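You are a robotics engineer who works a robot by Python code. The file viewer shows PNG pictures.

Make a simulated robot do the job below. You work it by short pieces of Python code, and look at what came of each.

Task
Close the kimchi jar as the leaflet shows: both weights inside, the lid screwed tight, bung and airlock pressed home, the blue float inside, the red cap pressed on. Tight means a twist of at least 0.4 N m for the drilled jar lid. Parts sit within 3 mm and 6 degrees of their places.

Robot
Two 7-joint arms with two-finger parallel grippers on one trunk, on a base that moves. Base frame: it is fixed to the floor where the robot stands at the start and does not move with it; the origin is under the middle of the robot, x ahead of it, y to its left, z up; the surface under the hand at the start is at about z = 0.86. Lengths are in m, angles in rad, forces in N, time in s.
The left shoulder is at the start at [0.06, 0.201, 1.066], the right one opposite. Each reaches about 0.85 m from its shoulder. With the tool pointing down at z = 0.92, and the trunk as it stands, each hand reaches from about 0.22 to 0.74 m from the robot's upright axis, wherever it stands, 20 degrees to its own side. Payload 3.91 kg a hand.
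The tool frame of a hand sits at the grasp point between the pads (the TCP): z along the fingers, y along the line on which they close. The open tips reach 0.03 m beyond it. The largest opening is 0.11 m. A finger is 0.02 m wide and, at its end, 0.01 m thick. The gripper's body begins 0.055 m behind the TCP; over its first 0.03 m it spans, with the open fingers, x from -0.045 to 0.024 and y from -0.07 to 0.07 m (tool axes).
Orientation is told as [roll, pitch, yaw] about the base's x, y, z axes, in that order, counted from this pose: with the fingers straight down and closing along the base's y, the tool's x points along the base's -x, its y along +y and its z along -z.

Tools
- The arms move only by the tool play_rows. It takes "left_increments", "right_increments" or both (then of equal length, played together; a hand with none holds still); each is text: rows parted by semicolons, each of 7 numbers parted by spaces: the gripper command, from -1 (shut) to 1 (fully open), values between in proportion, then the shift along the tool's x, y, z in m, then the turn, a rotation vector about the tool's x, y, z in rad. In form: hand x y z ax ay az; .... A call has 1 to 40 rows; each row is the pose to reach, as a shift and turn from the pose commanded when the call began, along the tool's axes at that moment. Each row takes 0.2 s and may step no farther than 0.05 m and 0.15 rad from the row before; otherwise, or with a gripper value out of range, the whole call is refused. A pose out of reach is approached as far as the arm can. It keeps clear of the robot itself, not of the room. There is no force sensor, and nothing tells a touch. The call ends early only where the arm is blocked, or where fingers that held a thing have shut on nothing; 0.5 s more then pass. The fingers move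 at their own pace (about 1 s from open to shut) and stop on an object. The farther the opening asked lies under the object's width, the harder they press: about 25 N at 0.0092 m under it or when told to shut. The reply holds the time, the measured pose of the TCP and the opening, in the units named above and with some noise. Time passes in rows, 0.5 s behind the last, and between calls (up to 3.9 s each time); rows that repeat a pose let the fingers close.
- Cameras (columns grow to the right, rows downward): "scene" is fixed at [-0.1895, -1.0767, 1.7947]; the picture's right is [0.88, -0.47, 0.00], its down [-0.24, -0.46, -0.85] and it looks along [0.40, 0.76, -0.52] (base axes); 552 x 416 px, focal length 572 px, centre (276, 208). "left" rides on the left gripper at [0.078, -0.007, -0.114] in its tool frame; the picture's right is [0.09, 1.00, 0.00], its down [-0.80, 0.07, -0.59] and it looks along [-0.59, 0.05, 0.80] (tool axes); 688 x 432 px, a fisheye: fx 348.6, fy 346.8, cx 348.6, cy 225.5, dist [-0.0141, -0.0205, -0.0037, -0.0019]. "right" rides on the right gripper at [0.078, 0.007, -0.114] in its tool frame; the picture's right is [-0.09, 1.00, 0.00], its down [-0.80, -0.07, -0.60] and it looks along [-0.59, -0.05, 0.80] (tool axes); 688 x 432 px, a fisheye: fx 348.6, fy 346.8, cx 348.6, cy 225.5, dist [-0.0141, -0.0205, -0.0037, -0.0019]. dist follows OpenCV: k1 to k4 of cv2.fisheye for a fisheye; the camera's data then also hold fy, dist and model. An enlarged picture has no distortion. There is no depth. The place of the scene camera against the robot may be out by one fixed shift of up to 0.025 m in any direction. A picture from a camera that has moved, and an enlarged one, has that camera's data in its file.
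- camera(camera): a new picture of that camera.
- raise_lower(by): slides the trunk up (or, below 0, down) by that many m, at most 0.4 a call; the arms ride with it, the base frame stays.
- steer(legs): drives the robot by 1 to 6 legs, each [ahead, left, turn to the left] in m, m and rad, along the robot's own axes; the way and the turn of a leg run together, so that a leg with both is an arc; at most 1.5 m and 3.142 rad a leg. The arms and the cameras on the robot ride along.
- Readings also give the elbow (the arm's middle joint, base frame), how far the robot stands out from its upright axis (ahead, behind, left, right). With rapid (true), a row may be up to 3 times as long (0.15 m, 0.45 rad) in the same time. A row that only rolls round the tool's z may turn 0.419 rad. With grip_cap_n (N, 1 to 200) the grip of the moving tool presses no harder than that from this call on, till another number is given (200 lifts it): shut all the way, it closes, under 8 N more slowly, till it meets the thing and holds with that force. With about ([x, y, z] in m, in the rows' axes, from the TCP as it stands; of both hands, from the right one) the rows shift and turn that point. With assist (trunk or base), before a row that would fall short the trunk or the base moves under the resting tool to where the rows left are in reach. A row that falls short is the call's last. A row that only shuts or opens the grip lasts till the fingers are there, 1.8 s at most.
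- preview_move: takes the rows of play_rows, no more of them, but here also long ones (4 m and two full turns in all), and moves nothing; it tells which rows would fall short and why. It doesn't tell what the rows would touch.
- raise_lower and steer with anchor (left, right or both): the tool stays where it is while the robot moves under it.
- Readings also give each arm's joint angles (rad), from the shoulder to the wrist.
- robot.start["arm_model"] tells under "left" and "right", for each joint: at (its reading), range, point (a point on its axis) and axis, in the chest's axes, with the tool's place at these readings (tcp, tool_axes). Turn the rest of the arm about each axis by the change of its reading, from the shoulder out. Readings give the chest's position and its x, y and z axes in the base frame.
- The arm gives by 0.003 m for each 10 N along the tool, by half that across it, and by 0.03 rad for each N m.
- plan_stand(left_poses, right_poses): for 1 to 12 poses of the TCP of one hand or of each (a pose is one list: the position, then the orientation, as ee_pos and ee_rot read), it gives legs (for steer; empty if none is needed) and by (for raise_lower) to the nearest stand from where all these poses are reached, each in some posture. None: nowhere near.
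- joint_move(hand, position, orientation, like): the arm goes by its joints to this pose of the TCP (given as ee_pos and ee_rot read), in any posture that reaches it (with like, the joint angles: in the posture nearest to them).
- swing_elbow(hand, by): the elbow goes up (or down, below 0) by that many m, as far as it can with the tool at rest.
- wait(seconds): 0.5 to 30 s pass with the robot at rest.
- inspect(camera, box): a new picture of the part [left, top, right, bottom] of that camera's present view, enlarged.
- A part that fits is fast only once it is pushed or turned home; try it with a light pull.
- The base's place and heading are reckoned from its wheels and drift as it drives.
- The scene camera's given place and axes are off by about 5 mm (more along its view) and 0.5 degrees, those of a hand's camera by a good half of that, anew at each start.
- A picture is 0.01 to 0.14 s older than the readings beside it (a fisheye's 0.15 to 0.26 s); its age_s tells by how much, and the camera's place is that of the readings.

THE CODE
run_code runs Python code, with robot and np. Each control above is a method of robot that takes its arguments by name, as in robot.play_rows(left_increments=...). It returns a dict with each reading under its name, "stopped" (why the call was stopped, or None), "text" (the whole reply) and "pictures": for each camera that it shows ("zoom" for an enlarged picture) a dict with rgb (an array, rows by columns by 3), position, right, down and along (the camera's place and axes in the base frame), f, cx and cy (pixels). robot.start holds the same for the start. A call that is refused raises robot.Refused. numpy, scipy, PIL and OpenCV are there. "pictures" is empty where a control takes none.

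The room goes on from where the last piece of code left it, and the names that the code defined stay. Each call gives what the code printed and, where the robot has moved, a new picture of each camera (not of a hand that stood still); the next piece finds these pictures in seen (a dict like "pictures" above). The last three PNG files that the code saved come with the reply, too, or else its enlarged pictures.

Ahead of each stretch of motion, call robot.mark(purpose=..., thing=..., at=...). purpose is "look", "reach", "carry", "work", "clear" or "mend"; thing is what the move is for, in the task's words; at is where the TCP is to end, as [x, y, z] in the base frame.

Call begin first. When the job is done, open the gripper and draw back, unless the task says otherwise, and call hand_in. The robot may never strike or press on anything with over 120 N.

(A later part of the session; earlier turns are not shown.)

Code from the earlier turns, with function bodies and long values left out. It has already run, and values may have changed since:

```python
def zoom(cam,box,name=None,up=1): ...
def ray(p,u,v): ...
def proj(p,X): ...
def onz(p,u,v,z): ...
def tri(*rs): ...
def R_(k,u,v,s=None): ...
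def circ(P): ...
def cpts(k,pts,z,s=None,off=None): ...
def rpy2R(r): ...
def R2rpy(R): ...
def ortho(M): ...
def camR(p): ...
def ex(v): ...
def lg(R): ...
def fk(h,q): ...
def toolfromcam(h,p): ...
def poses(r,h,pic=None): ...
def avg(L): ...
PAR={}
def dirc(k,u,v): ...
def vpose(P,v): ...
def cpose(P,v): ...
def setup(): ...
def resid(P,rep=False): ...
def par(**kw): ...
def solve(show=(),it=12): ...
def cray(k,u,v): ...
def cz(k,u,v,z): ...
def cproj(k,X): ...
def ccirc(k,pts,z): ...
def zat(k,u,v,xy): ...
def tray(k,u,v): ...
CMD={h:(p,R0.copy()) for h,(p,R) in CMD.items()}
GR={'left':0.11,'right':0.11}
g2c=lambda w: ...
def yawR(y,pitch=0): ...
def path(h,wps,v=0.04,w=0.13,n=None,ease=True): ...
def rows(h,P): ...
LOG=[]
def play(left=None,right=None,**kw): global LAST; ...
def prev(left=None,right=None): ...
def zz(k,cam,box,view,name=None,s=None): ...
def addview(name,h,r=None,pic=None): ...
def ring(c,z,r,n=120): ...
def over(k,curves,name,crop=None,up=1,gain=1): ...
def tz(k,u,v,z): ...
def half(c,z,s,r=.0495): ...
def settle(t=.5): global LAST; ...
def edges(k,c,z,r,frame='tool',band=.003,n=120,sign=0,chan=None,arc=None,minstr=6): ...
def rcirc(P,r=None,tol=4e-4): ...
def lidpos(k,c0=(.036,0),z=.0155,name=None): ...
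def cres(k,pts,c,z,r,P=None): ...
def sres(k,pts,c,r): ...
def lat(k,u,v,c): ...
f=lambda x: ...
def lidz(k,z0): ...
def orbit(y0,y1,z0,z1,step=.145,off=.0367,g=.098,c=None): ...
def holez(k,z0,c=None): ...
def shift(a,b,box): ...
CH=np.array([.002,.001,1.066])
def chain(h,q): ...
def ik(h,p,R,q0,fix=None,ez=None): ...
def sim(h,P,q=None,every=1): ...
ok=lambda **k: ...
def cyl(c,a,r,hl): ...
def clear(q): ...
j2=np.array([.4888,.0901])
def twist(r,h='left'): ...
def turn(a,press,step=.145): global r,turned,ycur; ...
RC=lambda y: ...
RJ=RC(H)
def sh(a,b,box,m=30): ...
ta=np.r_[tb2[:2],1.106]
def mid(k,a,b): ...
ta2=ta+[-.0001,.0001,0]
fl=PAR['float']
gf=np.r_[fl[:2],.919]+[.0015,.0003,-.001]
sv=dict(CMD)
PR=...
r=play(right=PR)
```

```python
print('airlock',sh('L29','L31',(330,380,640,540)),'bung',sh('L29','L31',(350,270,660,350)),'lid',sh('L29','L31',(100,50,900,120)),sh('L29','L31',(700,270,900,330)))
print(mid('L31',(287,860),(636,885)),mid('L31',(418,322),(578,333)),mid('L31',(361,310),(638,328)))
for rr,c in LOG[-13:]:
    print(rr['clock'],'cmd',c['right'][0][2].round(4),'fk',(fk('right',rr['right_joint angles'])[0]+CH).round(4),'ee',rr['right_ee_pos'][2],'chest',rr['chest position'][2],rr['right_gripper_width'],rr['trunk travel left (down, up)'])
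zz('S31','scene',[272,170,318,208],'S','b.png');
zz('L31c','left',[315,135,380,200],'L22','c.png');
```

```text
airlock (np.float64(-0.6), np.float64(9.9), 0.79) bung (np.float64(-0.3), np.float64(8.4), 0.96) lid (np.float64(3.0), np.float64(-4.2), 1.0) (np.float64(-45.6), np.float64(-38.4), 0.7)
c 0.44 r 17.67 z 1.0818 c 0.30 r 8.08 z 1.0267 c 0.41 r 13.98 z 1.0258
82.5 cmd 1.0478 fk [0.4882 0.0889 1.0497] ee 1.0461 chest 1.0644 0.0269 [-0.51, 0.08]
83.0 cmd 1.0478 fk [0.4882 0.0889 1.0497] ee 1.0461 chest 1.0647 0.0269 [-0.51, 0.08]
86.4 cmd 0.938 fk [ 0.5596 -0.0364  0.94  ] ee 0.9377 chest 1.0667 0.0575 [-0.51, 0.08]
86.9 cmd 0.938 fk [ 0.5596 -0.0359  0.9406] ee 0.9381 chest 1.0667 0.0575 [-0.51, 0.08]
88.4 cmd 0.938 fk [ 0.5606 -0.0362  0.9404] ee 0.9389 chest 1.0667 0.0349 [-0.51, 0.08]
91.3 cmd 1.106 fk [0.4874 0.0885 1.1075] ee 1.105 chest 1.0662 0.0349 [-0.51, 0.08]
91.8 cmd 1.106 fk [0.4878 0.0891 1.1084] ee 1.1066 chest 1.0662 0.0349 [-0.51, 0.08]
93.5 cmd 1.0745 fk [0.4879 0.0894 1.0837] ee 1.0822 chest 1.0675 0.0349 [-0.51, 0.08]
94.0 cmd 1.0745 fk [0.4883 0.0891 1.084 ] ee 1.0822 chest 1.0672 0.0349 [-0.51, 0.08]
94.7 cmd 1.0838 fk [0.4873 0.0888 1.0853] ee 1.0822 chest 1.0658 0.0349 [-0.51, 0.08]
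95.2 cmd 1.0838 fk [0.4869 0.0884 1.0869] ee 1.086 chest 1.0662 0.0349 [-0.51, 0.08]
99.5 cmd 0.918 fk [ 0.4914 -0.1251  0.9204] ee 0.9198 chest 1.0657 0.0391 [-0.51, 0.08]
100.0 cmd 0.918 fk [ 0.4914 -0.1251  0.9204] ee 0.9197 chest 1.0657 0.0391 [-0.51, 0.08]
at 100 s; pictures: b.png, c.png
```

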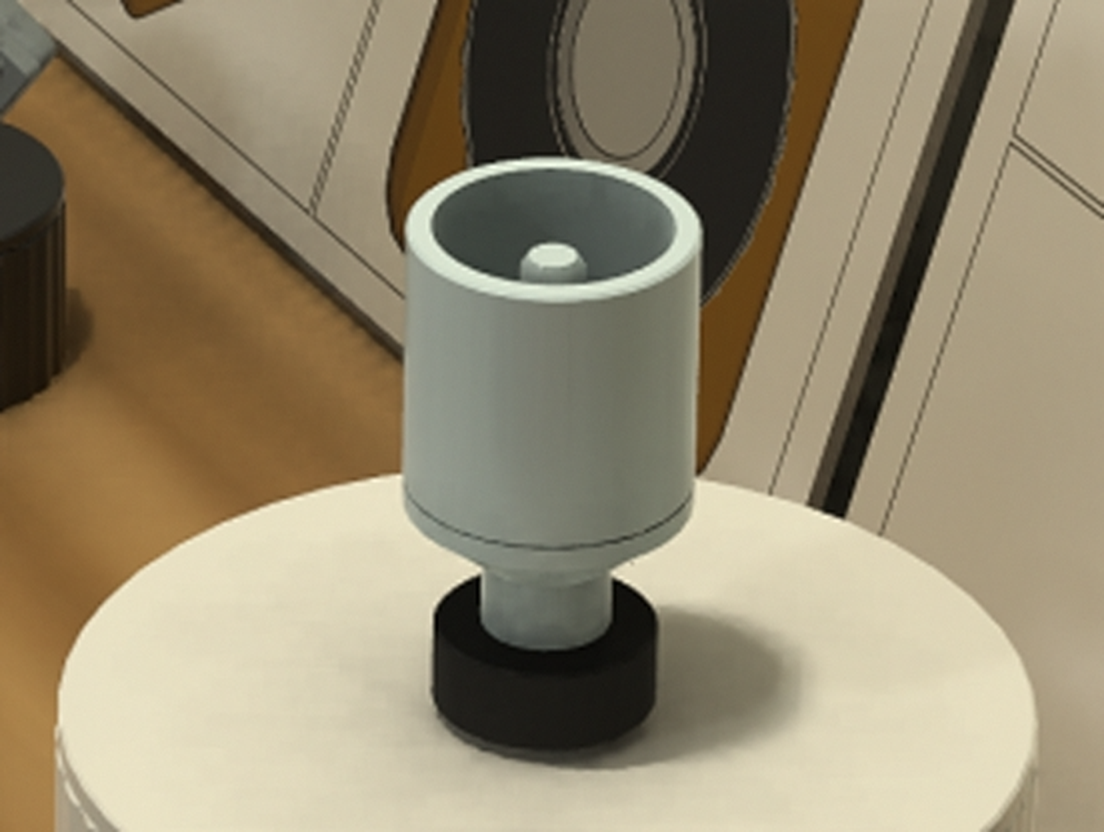

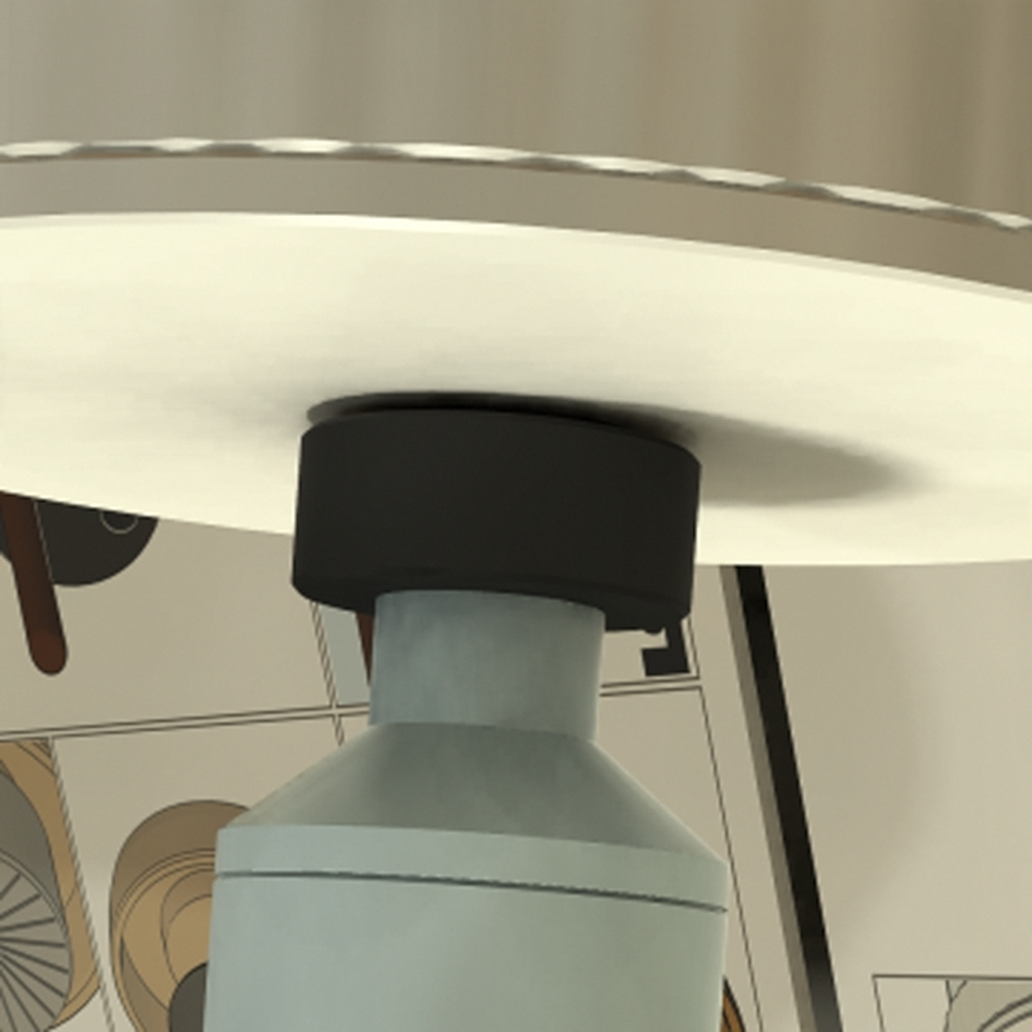

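```python
E=edges('R31',(0,0),.0243,.0098,band=.002,n=40,arc=(85,275),minstr=2);qf=rcirc([tz('R31',u,v,.0243) for u,v in E]);print(qf)
cf=qf[0];assert np.abs(cf[:2]).max()<.003
gf2=gf+RJ@[cf[0],cf[1],.001]
r=play(right=[(gf2,RJ,.03),(gf2,RJ,.008),(gf2,RJ,.008)],grip_cap_n=14)
assert .016<r['right_gripper_width']<.021
tf=np.r_[ta2[:2],1.1435]
robot.mark(purpose='carry',thing='blue float',at=[tf[0],tf[1],1.11])
PR=path('right',[(gf2+[0,.002,.06],RJ,.008),([.492,-.07,1.09],RJ,.008),(tf+[.001,-.05,.008],RJ,.008),(tf,RJ,.008)],v=.03)
sim('right',PR,every=4);assert ok(right=PR)
r=play(right=PR)
settle()
addview('R32','right')
zz('R32','right',[270,90,430,240],'R32','a.png')
zz('L32','left',[280,150,410,275],'L22','c.png');
zz('S32','scene',[272,160,318,198],'S','b.png');
```

```text
(array([-0.0001, -0.0003,  0.0099]), 3e-05, 40, 40)
rows 3 t 101.8 stopped None
  right cmd [ 0.4934 -0.1243  0.917 ] [ 0.     -0.006   1.5708] open 0.0185 q [0.438, 1.014, 1.021, 1.644, -1.185, 1.351, -0.609]
     err mm [-1.2 -1.4  1.7] mrad [-0.   7.   2.2]
     err mm [-2.9 -1.   1.5] mrad [-0.8  9.2  3.3]
1 [ 0.43  1.    1.04  1.64 -1.17  1.37 -0.61] [ 0.318 -0.376  1.198] 
5 [ 0.33  0.87  1.14  1.49 -1.02  1.58 -0.65] [ 0.305 -0.353  1.243] 
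9 [ 0.04  0.88  1.14  1.23 -0.97  1.77 -0.59] [ 0.32  -0.286  1.266] 
13 [-0.3   1.03  1.07  0.91 -1.02  1.87 -0.54] [ 0.337 -0.182  1.26 ] 
14 [-0.33  1.05  1.06  0.87 -1.03  1.86 -0.53] [ 0.338 -0.169  1.257] 
every row is in reach
rows 14 t 105.4 stopped None
  right cmd [0.4897 0.0893 1.1435] [ 0.     -0.006   1.5708] open 0.0185 q [-0.353, 1.031, 0.998, 0.859, -0.977, 1.855, -0.553]
     err mm [-0.4  1.3  1.3] mrad [-0.   7.   2.2]
     err mm [-0.4  0.3  1.9] mrad [-1.6  7.8  3.2]
t 105.9
  left open 0.109 q [0.956, 0.089, 0.648, 2.126, 0.819, 0.789, -1.957]
     err mm [-1.1 -1.1 -0.6] mrad [3.2 4.1 1.4]
     err mm [-1.7 -2.6  0. ] mrad [ 2.6  2.2 -1.7]
     err mm [-1.4  0.   0.2] mrad [2.3 3.7 0.9]
  right open 0.0185 q [-0.353, 1.031, 0.998, 0.859, -0.977, 1.855, -0.553]
     err mm [-0.5  1.3  1.3] mrad [-0.   7.   2.2]
     err mm [-0.4  0.3  1.9] mrad [-1.6  7.8  3.2]
     err mm [1.  1.3 0.9] mrad [0.1 9.6 5. ]
at 106 s; pictures: scene, right, a.png, c.png, b.png
```

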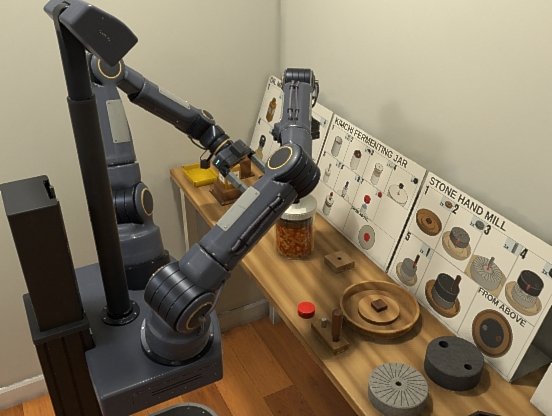

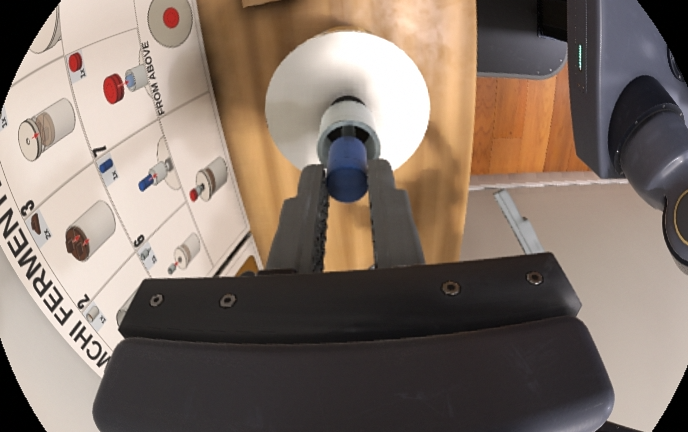

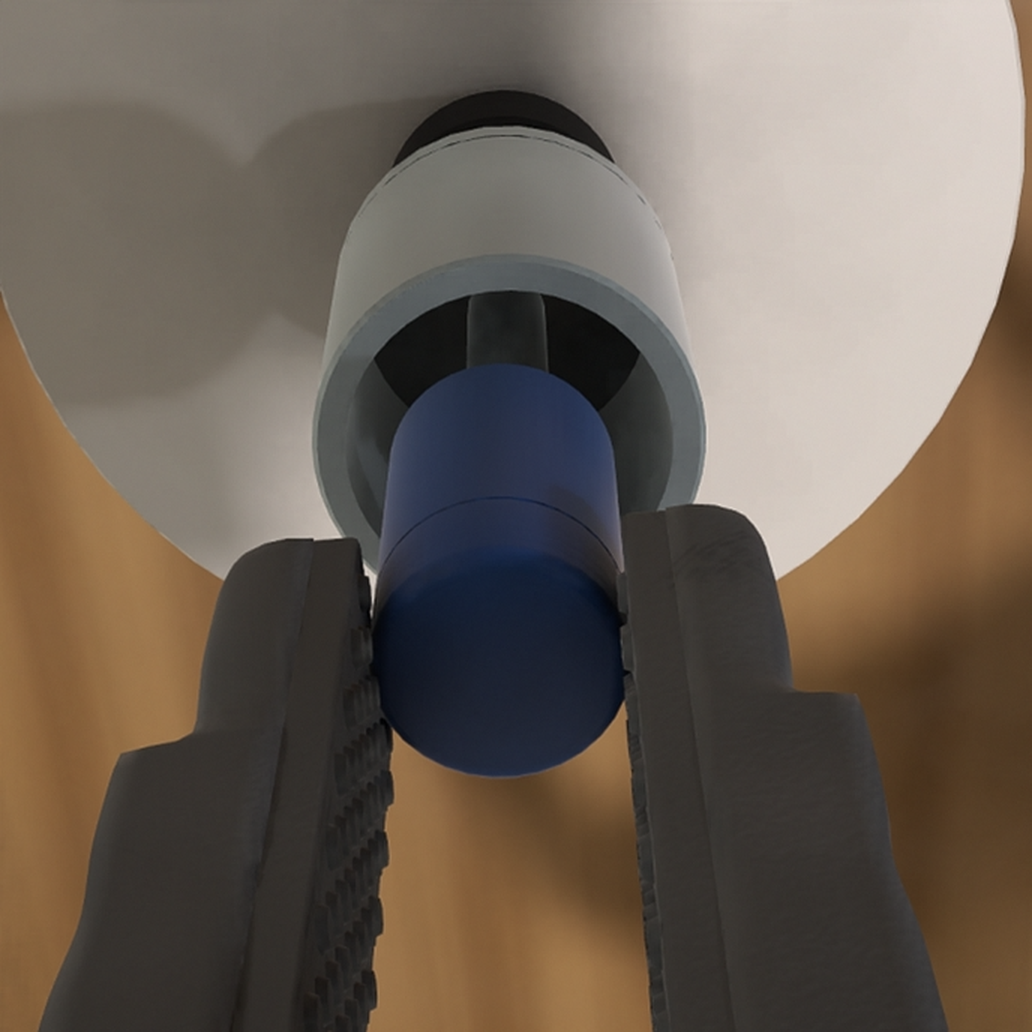

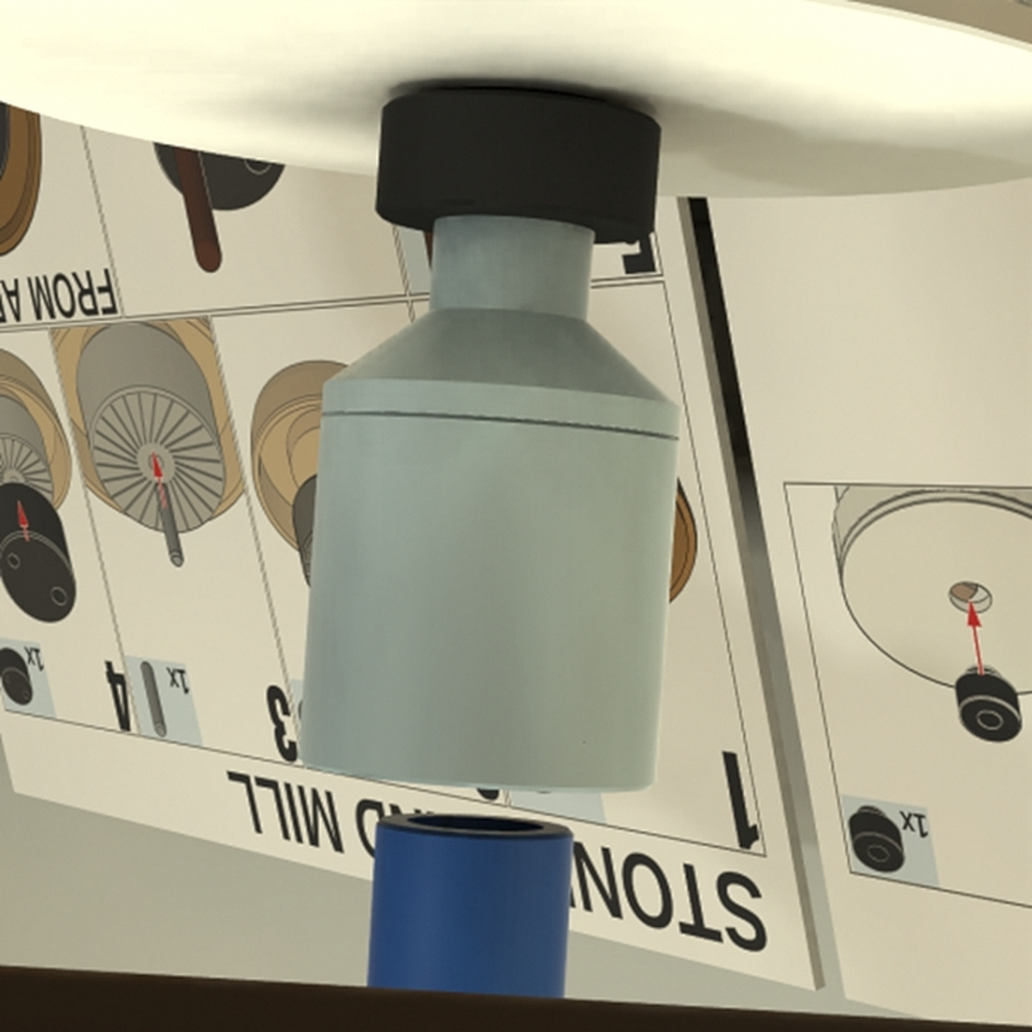

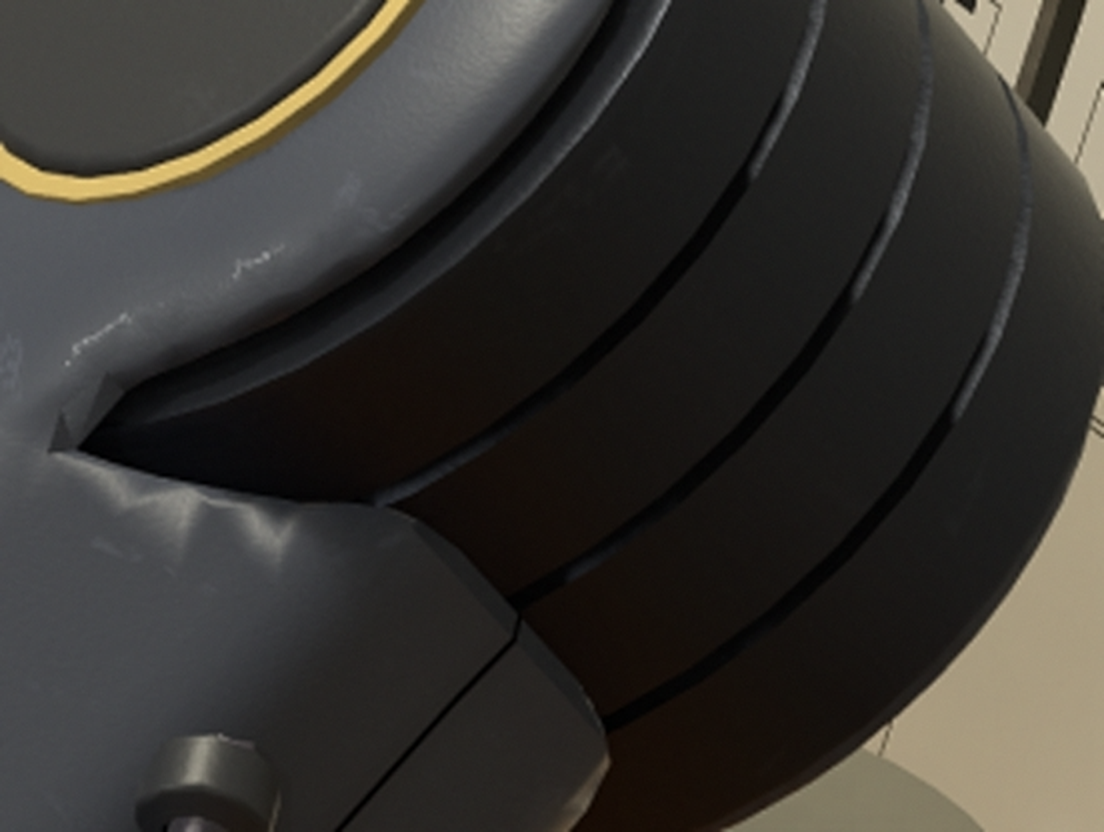

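```python
print('air',mid('L32',(303,760),(654,783)),'float',mid('L32',(377,824),(574,836)),'bore',mid('L32',(406,821),(546,829)),'up',mid('L32',(368,985),(565,995)),'rim z',zat('L32',480,779,j2),zat('L32',476,825,j2))
E=edges('R32',(0,0),.0625,.0149,band=.0015,n=40,arc=(-110,110),minstr=2);qa=rcirc([tz('R32',u,v,.0625) for u,v in E]);print('rim',qa)
E=edges('R32',(0,0),.0575,.0099,band=.0015,n=30,arc=(-70,70),minstr=2);qf=rcirc([tz('R32',u,v,.0575) for u,v in E],r=.0099);print('float bottom',qf)
p,R=vpose(PAR,'R32');print(R@np.r_[qf[0][:2]-qa[0][:2],-.005])
```

```text
air c 0.13 r 17.64 z 1.0818 float c 0.22 r 9.91 z 1.0877 bore c 0.23 r 7.05 z 1.0872 up c 0.43 r 9.92 z 1.1038 rim z [0.4891 0.0903 1.0825] [0.489  0.0902 1.0872]
rim (array([0.001 , 0.0007, 0.0149]), 5e-05, 38, 40)
float bottom (array([0.0014, 0.0001, 0.0099]), 5e-05, 30, 30)
[ 0.0007 -0.0005  0.005 ]
at 106 s; pictures: none, as the robot has not moved
```

```python
tf2=tf+[-.0005,.0005,0]
r=play(right=[(tf2+[0,0,-d],RJ,.008) for d in [.003,.009,.017,.026,.033]])
robot.mark(purpose='mend',thing='bung',at=list(tf2+[0,0,-.0347]))
r=play(right=[(tf2+[0,0,-d],RJ,.008) for d in [.038,.0425]])
settle()
zz('L33','left',[285,135,410,265],'L22','c.png');
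zz('R33','right',[270,90,430,240],'R32','a.png')
print('airlock',sh('L29','L33',(330,380,640,540)),'bung',sh('L29','L33',(350,270,660,350)),'lid',sh('L29','L33',(100,50,900,120)))
```

```text
rows 5 t 107.3 stopped None
  right cmd [0.4892 0.0898 1.1105] [ 0.     -0.006   1.5708] open 0.0185 q [-0.3, 1.04, 0.988, 0.974, -0.97, 1.768, -0.513]
     err mm [-0.9 -0.7  0.7] mrad [-0.   7.   2.2]
     err mm [-1.3 -0.6  1.6] mrad [-0.9  7.8  4.3]
rows 2 t 107.9 stopped None
  right cmd [0.4892 0.0898 1.101 ] [ 0.     -0.006   1.5708] open 0.0185 q [-0.295, 1.037, 0.986, 0.988, -0.972, 1.754, -0.508]
     err mm [-1.  -0.5  8.9] mrad [2.  0.  4.2]
     err mm [-1.3 -1.3  9.6] mrad [ 1.8 -0.5  3.5]
t 108.4
  left open 0.109 q [0.956, 0.093, 0.648, 2.124, 0.817, 0.785, -1.955]
     err mm [-1.4 -1.4 -0.7] mrad [3.2 4.1 1.4]
     err mm [-1.2 -2.7 -0.3] mrad [3.3 2.3 1.2]
     err mm [-1.7 -0.3  0.1] mrad [2.5 3.5 0.9]
  right open 0.0185 q [-0.297, 1.037, 0.984, 0.984, -0.972, 1.754, -0.51]
     err mm [-1.  -0.5  8.9] mrad [2.  0.  4.2]
     err mm [-0.7 -1.   9.8] mrad [ 2.5 -2.   3. ]
     err mm [ 0.1 -0.7  9.8] mrad [ 1.5 -1.3  3.4]
airlock (np.float64(-0.3), np.float64(0.0), 0.94) bung (np.float64(-0.3), np.float64(0.3), 1.0) lid (np.float64(-0.6), np.float64(0.6), 1.0)
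at 108 s; pictures: scene, right, c.png, a.png
```

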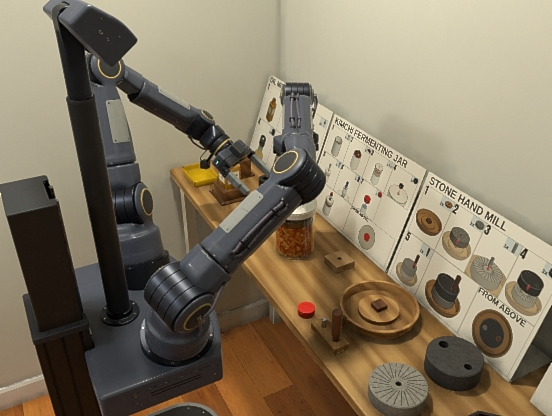

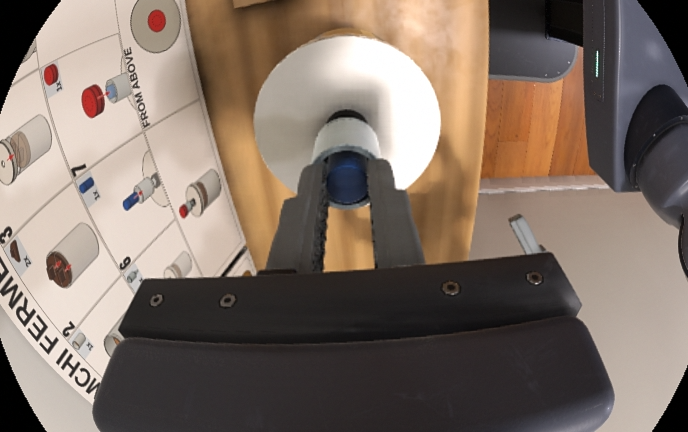

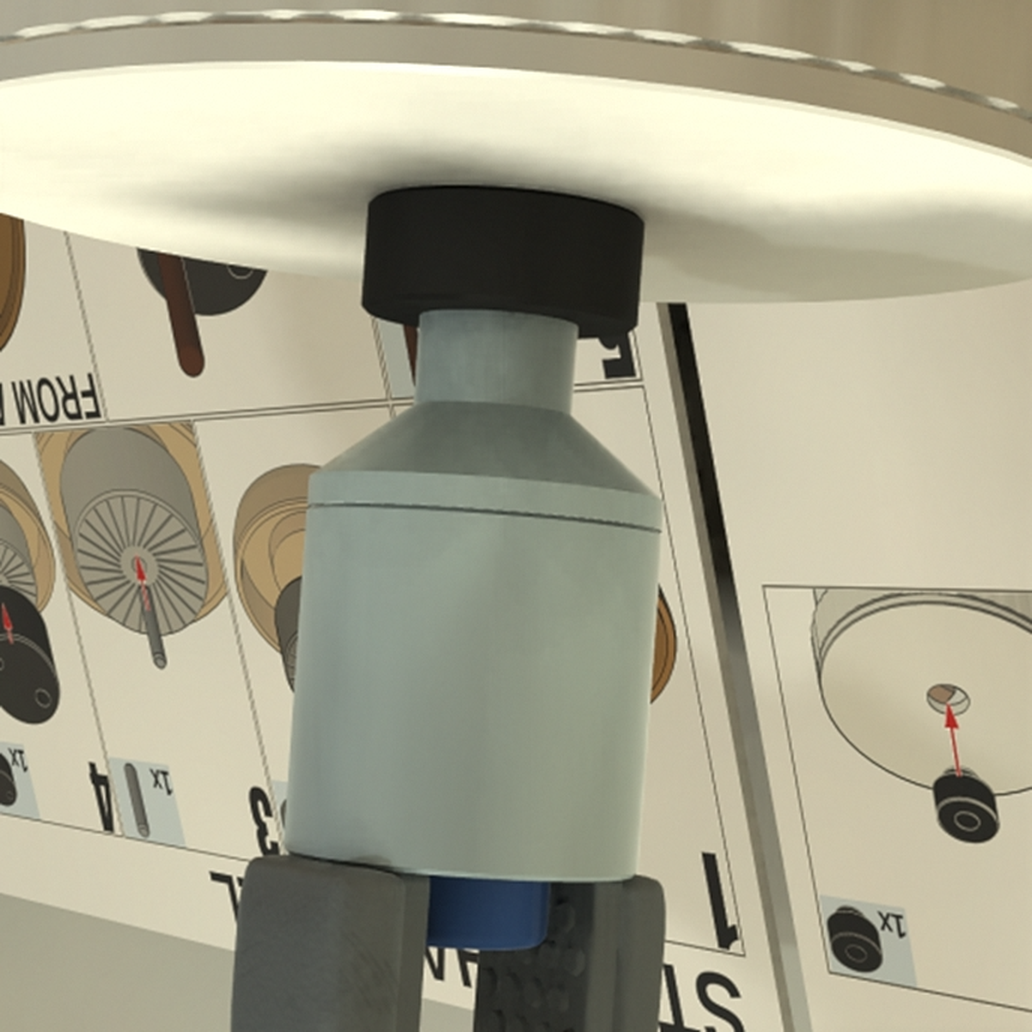

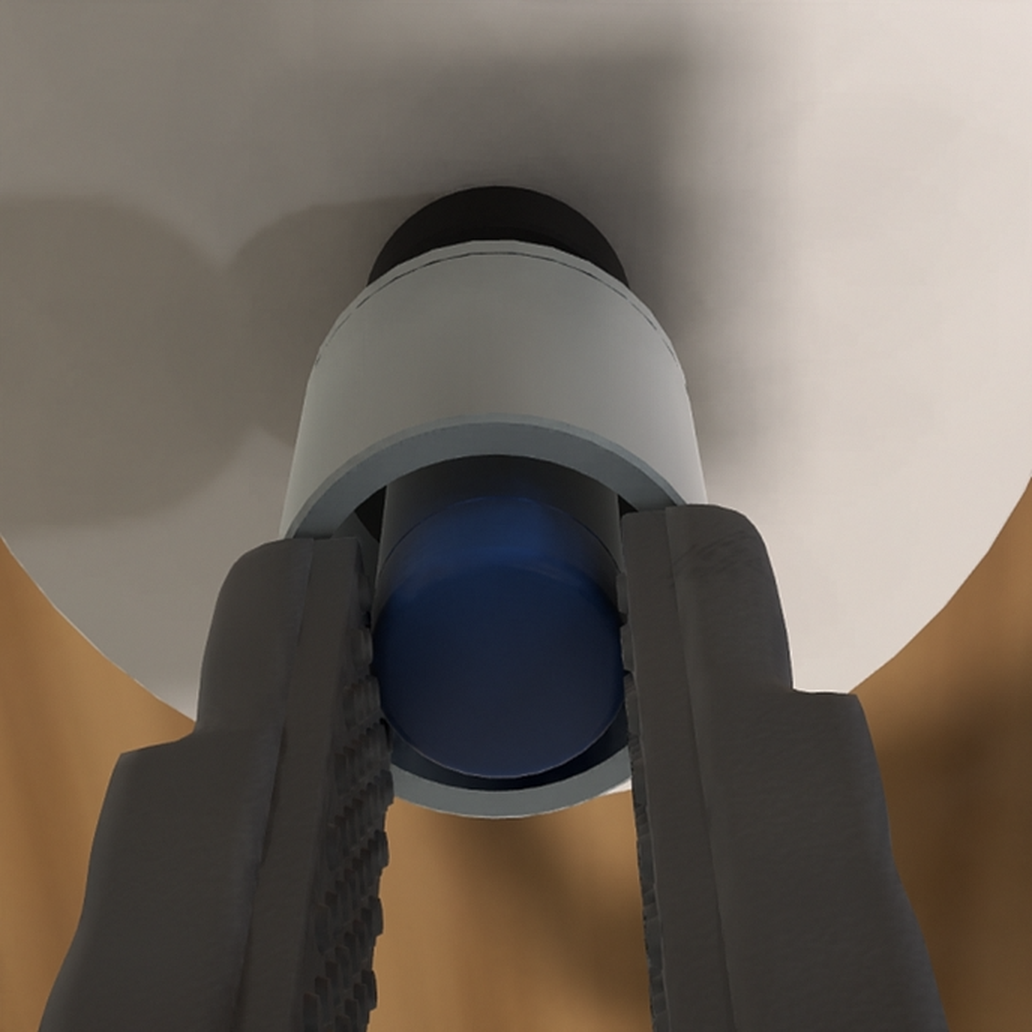

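```python
robot.mark(purpose='clear',thing='blue float',at=list(tf2+[0,0,-.018]))
pz=tf2+[0,0,-.033]
r=play(right=[(pz,RJ,.008),(pz,RJ,.028),(pz+[0,0,.004],RJ,.03),(pz+[0,0,.015],RJ,.034)])
zz('R34','right',[270,90,430,240],'R32','b.png')
cap=PAR['cap'];gc=np.r_[cap[:2],.895]+[.0014,.0005,-.001]
robot.mark(purpose='reach',thing='red cap',at=list(gc))
PR=path('right',[([.465,.03,1.125],RJ,.045),([.42,-.07,1.07],RJ,.06),(gc+[.003,.008,.06],RJ,.066),(gc+[0,0,.025],RJ,.066),(gc,RJ,.064)],v=.032)
sim('right',PR,every=4);assert ok(right=PR)
r=play(right=PR);print(r['right_elbow'])
settle()
addview('R35','right')
zz('R35','right',[260,100,440,260],'R35','a.png')
zz('L35','left',[285,135,410,265],'L22','c.png');
print('airlock',sh('L29','L35',(330,380,640,540)),'bung',sh('L29','L35',(350,270,660,350)),'lid',sh('L29','L35',(100,50,900,120)))
```

```text
rows 4 t 110.0 stopped None
  right cmd [0.4892 0.0898 1.1255] [ 0.     -0.006   1.5708] open 0.0336 q [-0.323, 1.026, 0.977, 0.935, -0.96, 1.794, -0.525]
     err mm [-0.7  0.3  0.2] mrad [-1.   6.  -1.8]
     err mm [-2.  -1.8  1.7] mrad [-0.9  3.  -2.1]
1 [-0.28  0.99  0.99  1.01 -0.95  1.77 -0.51] [ 0.333 -0.192  1.266] 
5 [ 0.11  0.75  1.1   1.5  -0.85  1.61 -0.49] [ 0.29  -0.308  1.29 ] 
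9 [ 0.47  0.65  1.15  1.88 -0.88  1.36 -0.55] [ 0.242 -0.38   1.288] 
13 [ 0.61  0.75  0.99  2.09 -1.13  1.11 -0.5 ] [ 0.25  -0.41   1.252] 
14 [ 0.6   0.79  0.95  2.09 -1.17  1.08 -0.47] [ 0.258 -0.41   1.244] 
every row is in reach
rows 14 t 113.8 stopped None
  right cmd [ 0.3829 -0.1626  0.894 ] [ 0.     -0.006   1.5708] open 0.0656 q [0.62, 0.798, 0.99, 2.096, -1.182, 1.114, -0.459]
     err mm [-2.4  0.1  2.3] mrad [-4.   5.  -2.8]
     err mm [-2.6 -1.3  3. ] mrad [-4.1  2.6 -1.5]
[0.2532, -0.414, 1.2391]
t 114.3
  left open 0.109 q [0.956, 0.091, 0.648, 2.124, 0.819, 0.787, -1.955]
     err mm [-1.1 -2.4 -0.4] mrad [3.2 4.1 1.4]
     err mm [-2.5 -3.5  1. ] mrad [2.8 2.2 1.3]
     err mm [-1.4 -0.9  0.4] mrad [3.2 3.7 1. ]
  right open 0.0656 q [0.62, 0.799, 0.99, 2.096, -1.182, 1.114, -0.457]
     err mm [-2.4  0.3  2. ] mrad [-4.   5.  -2.8]
     err mm [-2.8 -1.1  2.8] mrad [-3.5  3.4 -3.2]
     err mm [-1.5 -0.2  1.9] mrad [-4.1  5.4 -2.7]
airlock (np.float64(3.9), np.float64(-1.5), 0.85) bung (np.float64(1.5), np.float64(-2.1), 0.98) lid (np.float64(3.6), np.float64(-4.8), 1.0)
at 114 s; pictures: scene, right, b.png, a.png, c.png
```

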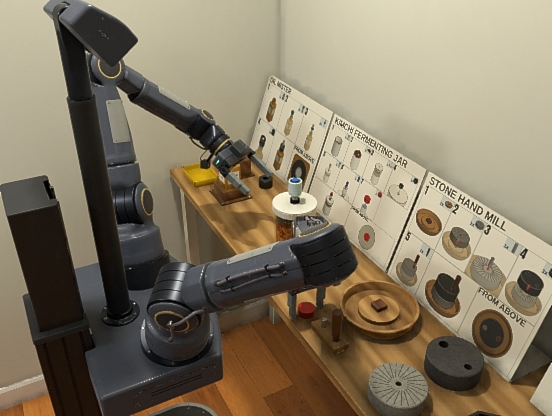

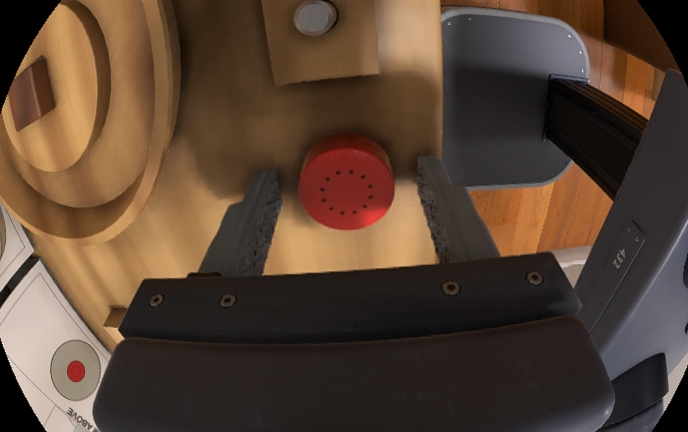

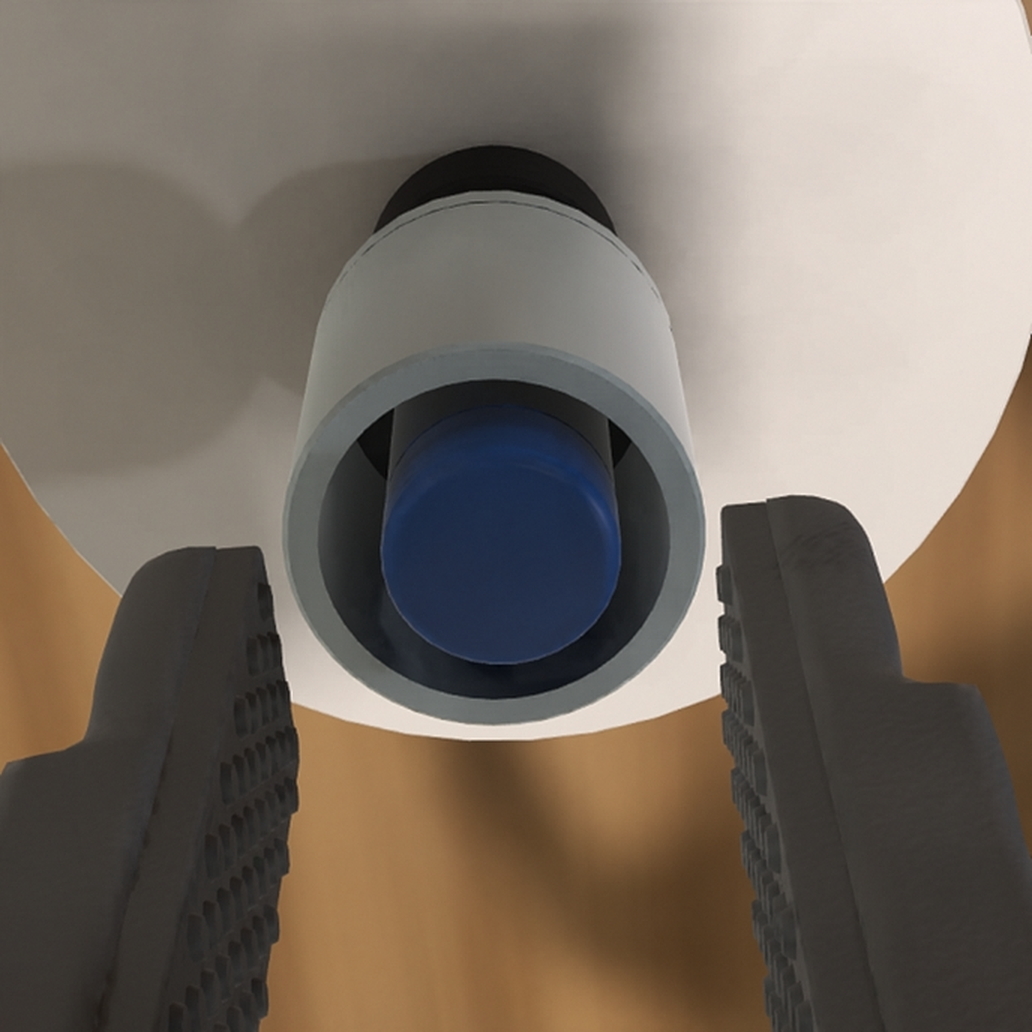

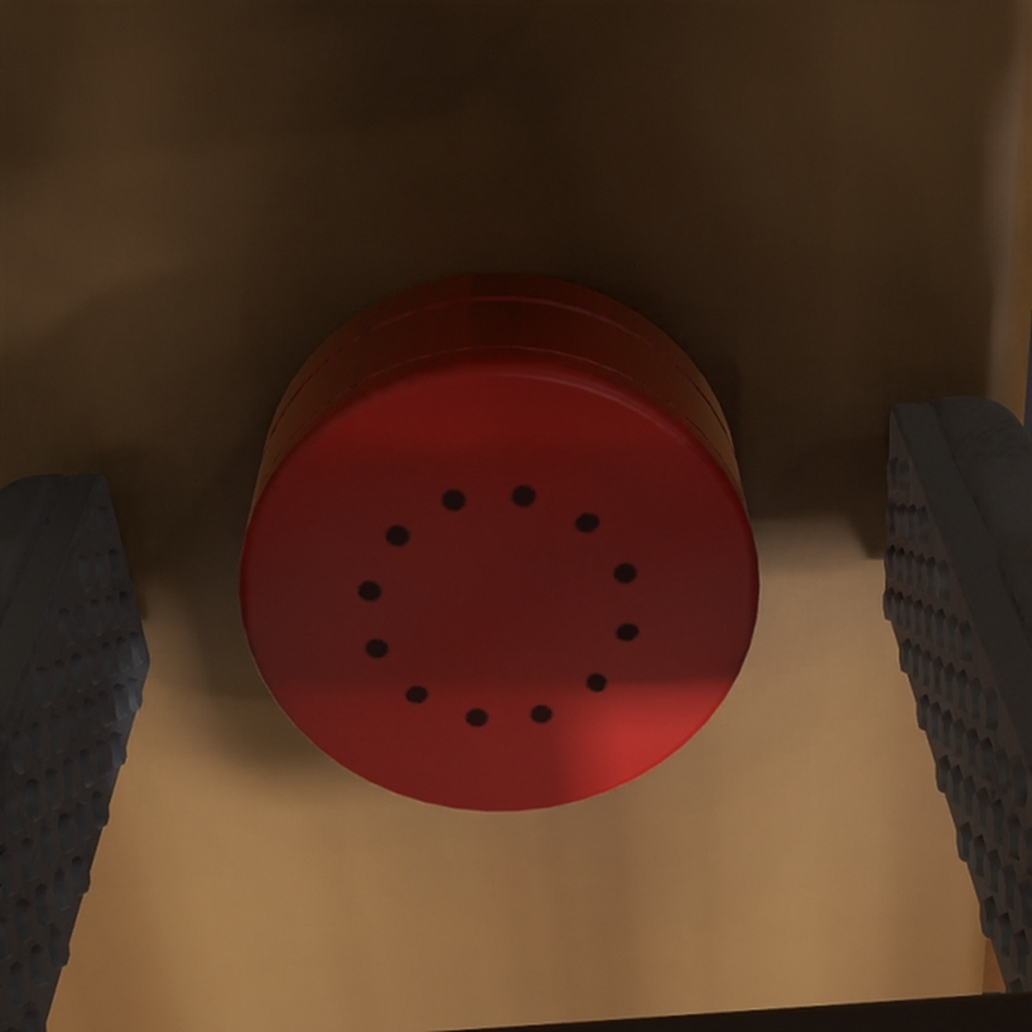

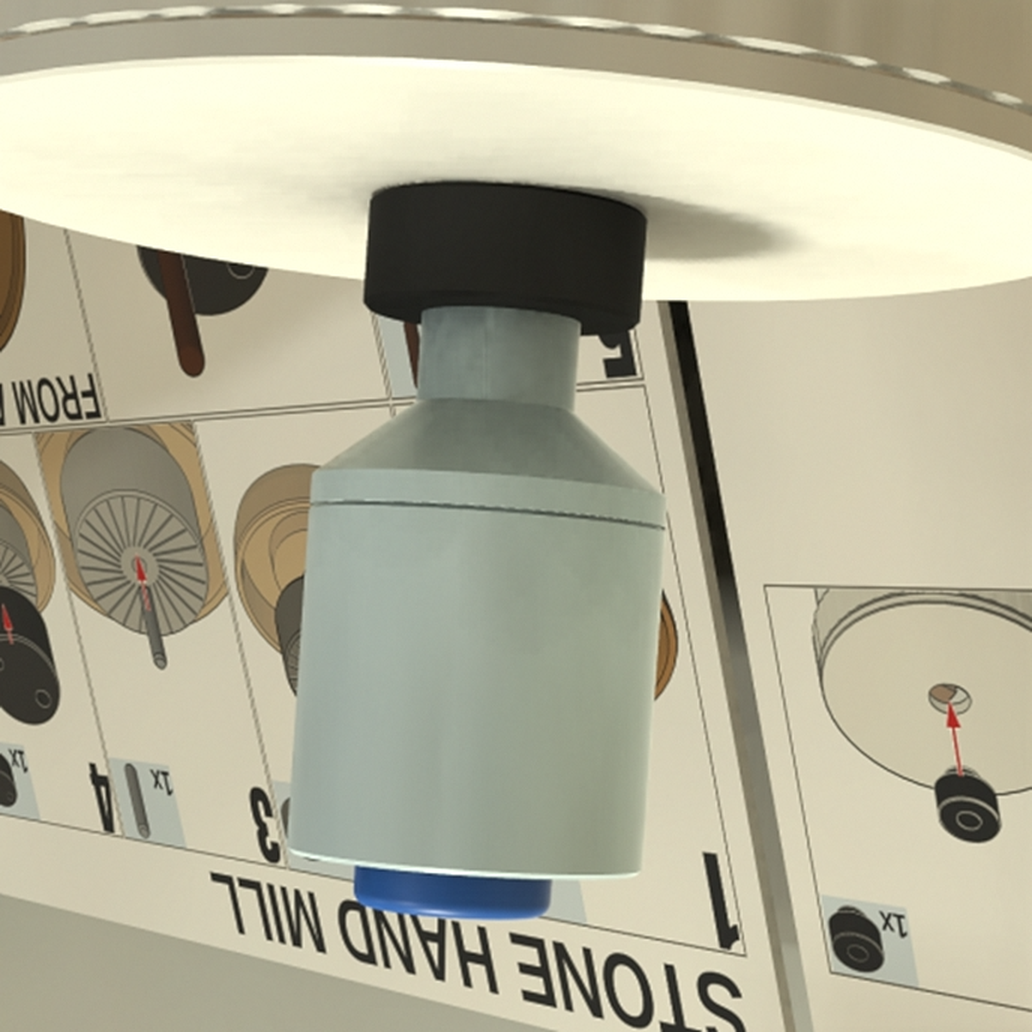

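```python
dots=[(454,500),(524,496),(587,523),(625,573),(627,632),(597,683),(541,714),(477,718),(417,695),(376,649),(370,591),(398,536)]
qc=circ([tz('R35',u,v,.0158) for u,v in dots])[0];print(qc);assert np.abs(qc[:2]).max()<.003
print('float',mid('L35',(354,885),(551,895)),'air',mid('L35',(291,848),(641,873)))
gc2=gc+RJ@[qc[0],qc[1],.001]
r=play(right=[(gc2,RJ,.055),(gc2,RJ,.02),(gc2,RJ,.02)],grip_cap_n=200)
assert .038<r['right_gripper_width']<.044
tc=np.r_[tf2[:2],1.122]
robot.mark(purpose='carry',thing='red cap',at=[tc[0],tc[1],1.108])
PR=path('right',[(gc2+[.002,.004,.06],RJ,.02),([.425,-.07,1.08],RJ,.02),(tc+[-.018,-.045,.012],RJ,.02),(tc+[-.002,-.005,.005],RJ,.02),(tc,RJ,.02)],v=.03)
sim('right',PR,every=5);assert ok(right=PR)
r=play(right=PR)
settle()
addview('R36','right')
zz('R36','right',[250,25,450,260],'R36','a.png')
zz('L36','left',[280,150,410,275],'L22','c.png');
```

```text
[ 0.0008 -0.0002  0.0107]
float c -0.36 r 9.97 z 1.0837 air c 0.81 r 17.72 z 1.0806
rows 3 t 115.4 stopped None
  right cmd [ 0.3832 -0.1633  0.893 ] [ 0.     -0.006   1.5708] open 0.0416 q [0.62, 0.801, 0.986, 2.094, -1.18, 1.115, -0.461]
     err mm [-1.3 -0.4  3. ] mrad [-5.  10.  -2.8]
     err mm [-3.3 -1.2  2.6] mrad [-4.5  8.4 -3.2]
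1 [ 0.63  0.78  1.01  2.09 -1.15  1.13 -0.48] [ 0.252 -0.414  1.245] 
6 [ 0.45  0.65  1.18  1.82 -0.86  1.43 -0.55] [ 0.244 -0.378  1.288] 
11 [-0.02  0.82  1.09  1.33 -0.88  1.71 -0.49] [ 0.308 -0.275  1.285] 
15 [-0.31  1.04  0.99  0.94 -0.98  1.79 -0.52] [ 0.338 -0.175  1.259] 
every row is in reach
rows 15 t 119.5 stopped None
  right cmd [0.4892 0.0898 1.122 ] [ 0.     -0.006   1.5708] open 0.0416 q [-0.323, 1.03, 0.972, 0.935, -0.958, 1.792, -0.524]
     err mm [0.1 0.1 1. ] mrad [-7.  10.  -2.8]
     err mm [-1.  -0.9  1.2] mrad [-3.4  6.9 -4.3]
t 120.0
  left open 0.109 q [0.956, 0.087, 0.648, 2.124, 0.819, 0.789, -1.955]
     err mm [-0.1 -0.2  0. ] mrad [3.2 4.1 1.4]
     err mm [-1.7 -2.2  0.6] mrad [4.  0.8 0.6]
     err mm [-1.4  0.   0.2] mrad [2.4 3.7 1. ]
  right open 0.0416 q [-0.323, 1.03, 0.972, 0.935, -0.958, 1.792, -0.525]
     err mm [0.2 0.1 1. ] mrad [-7.  10.  -2.8]
     err mm [-1.  -0.8  1.2] mrad [-3.4  6.9 -3.3]
     err mm [ 0.3 -1.  -0. ] mrad [-5.5  8.9 -3.6]
at 120 s; pictures: scene, right, a.png, c.png
```

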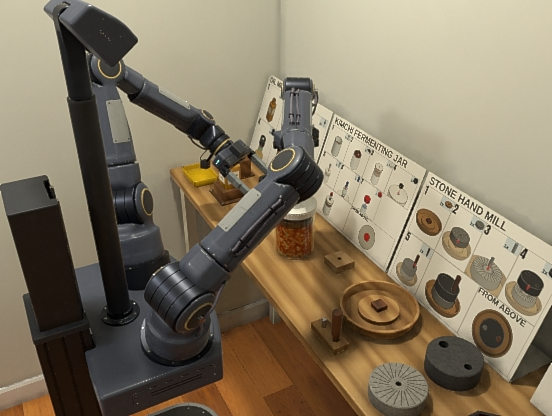

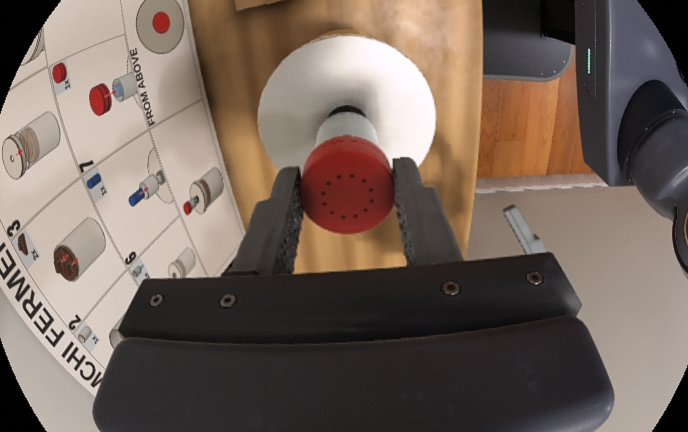

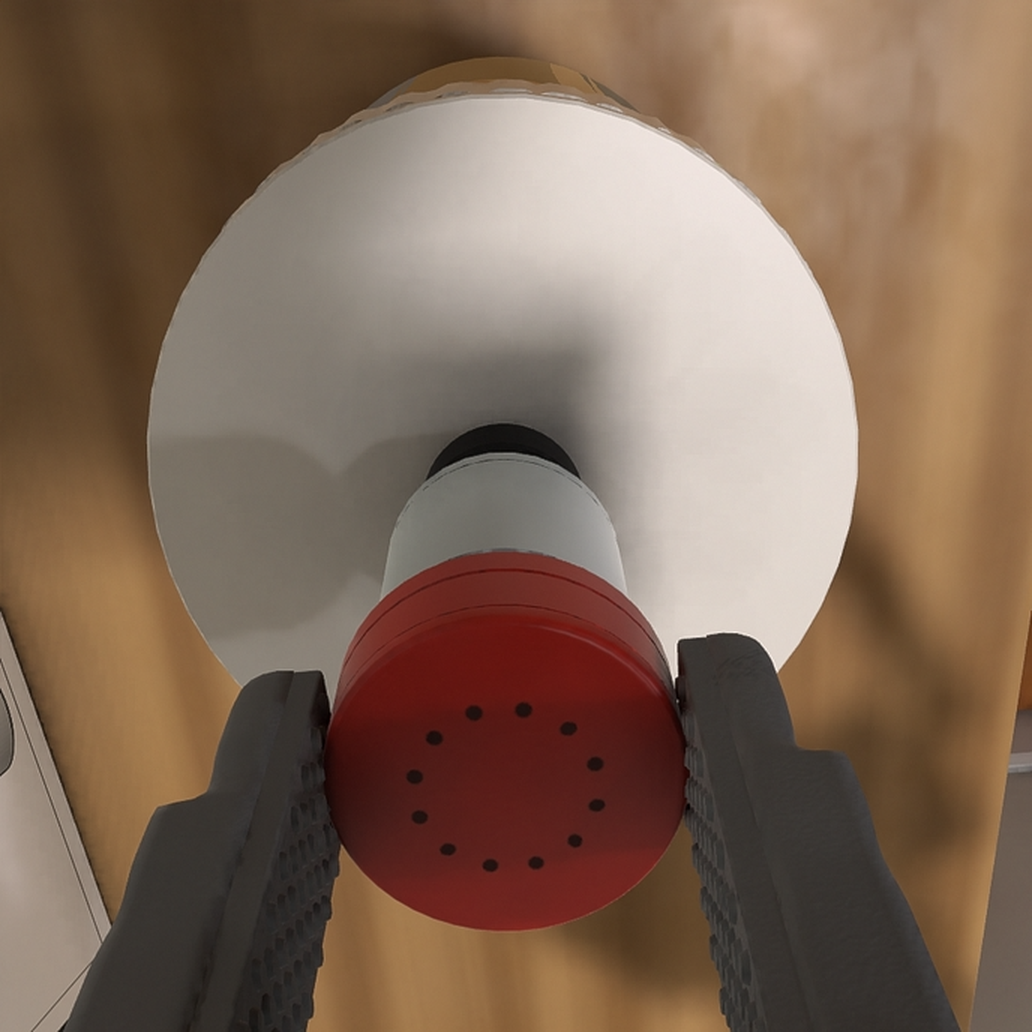

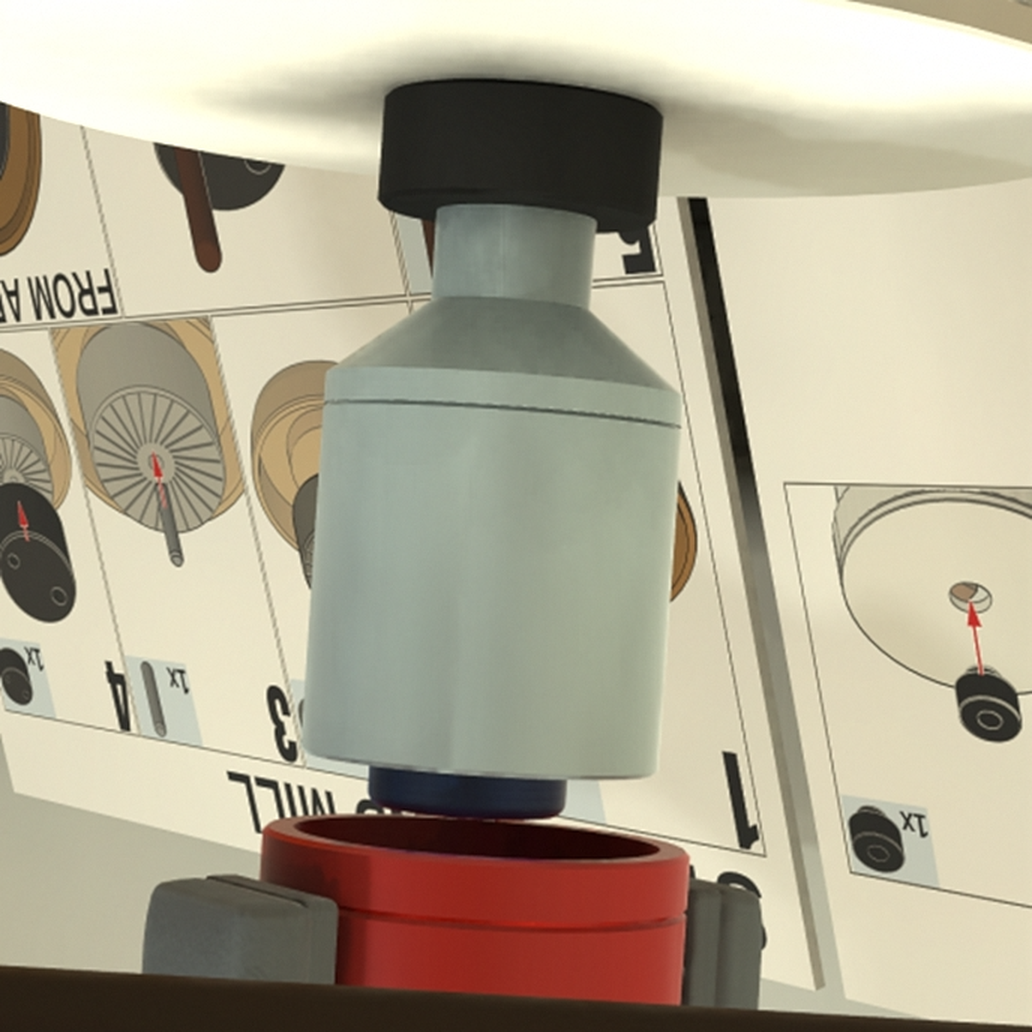

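```python
print('air',mid('L36',(305,742),(657,767)),'cap',mid('L36',(262,832),(690,862)),'bore',mid('L36',(291,826),(660,852)))
print(zat('L36',291,826,j2),zat('L36',660,852,j2))
dots=[(474,713),(523.5,710),(568.5,728.5),(595,764),(597,805),(575,841),(536,862.5),(490.5,865),(448,849),(420,817),(415,776.5),(434.5,738)]
print('cap top',circ([tz('R36',u,v,.015) for u,v in dots])[0])
E=edges('R36',(0,0),.0335,.0214,band=.0015,n=30,arc=(-75,75),minstr=2,chan=[1,-1,0]);q1=rcirc([tz('R36',u,v,.0335) for u,v in E],r=.0214);print('cap bottom',q1)
E=edges('R36',(0,0),.0795,.018,band=.0015,n=30,arc=(-60,60),minstr=2);print('air low',rcirc([tz('R36',u,v,.0795) for u,v in E],r=.018))
print('air sides',(tz('R36',383,595,.055)+tz('R36',626,590,.055))/2)
E=edges('R36',(0,0),.1085,.0612,band=.004);P=np.array([tz('R36',u,v,.1085) for u,v in E]);m=np.abs(P[:,0])<.04
ql=rcirc(P[m]);print('lid',ql)
p,R=vpose(PAR,'R36');print(R2rpy(R),'cap-lid',R@np.r_[q1[0][:2]-ql[0][:2],-.075])
```

```text
air c 0.26 r 17.69 z 1.0801 cap c 0.41 r 21.50 z 1.0894 bore c 0.30 r 18.55 z 1.0886
[0.4731 0.0807 1.0884] [0.5035 0.1019 1.0885]
cap top [-0.0007  0.      0.0107]
cap bottom (array([-0.0005, -0.0001,  0.0214]), 3e-05, 28, 30)
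air low (array([ 0.    , -0.0004,  0.018 ]), 4e-05, 30, 30)
air sides [0.0066 0.0003 0.055 ]
lid (array([ 0.0001, -0.0008,  0.0609]), 9e-05, 49, 51)
[ 0.0086 -0.0007  1.5676] cap-lid [-0.      0.0006  0.075 ]
at 120 s; pictures: none, as the robot has not moved
```

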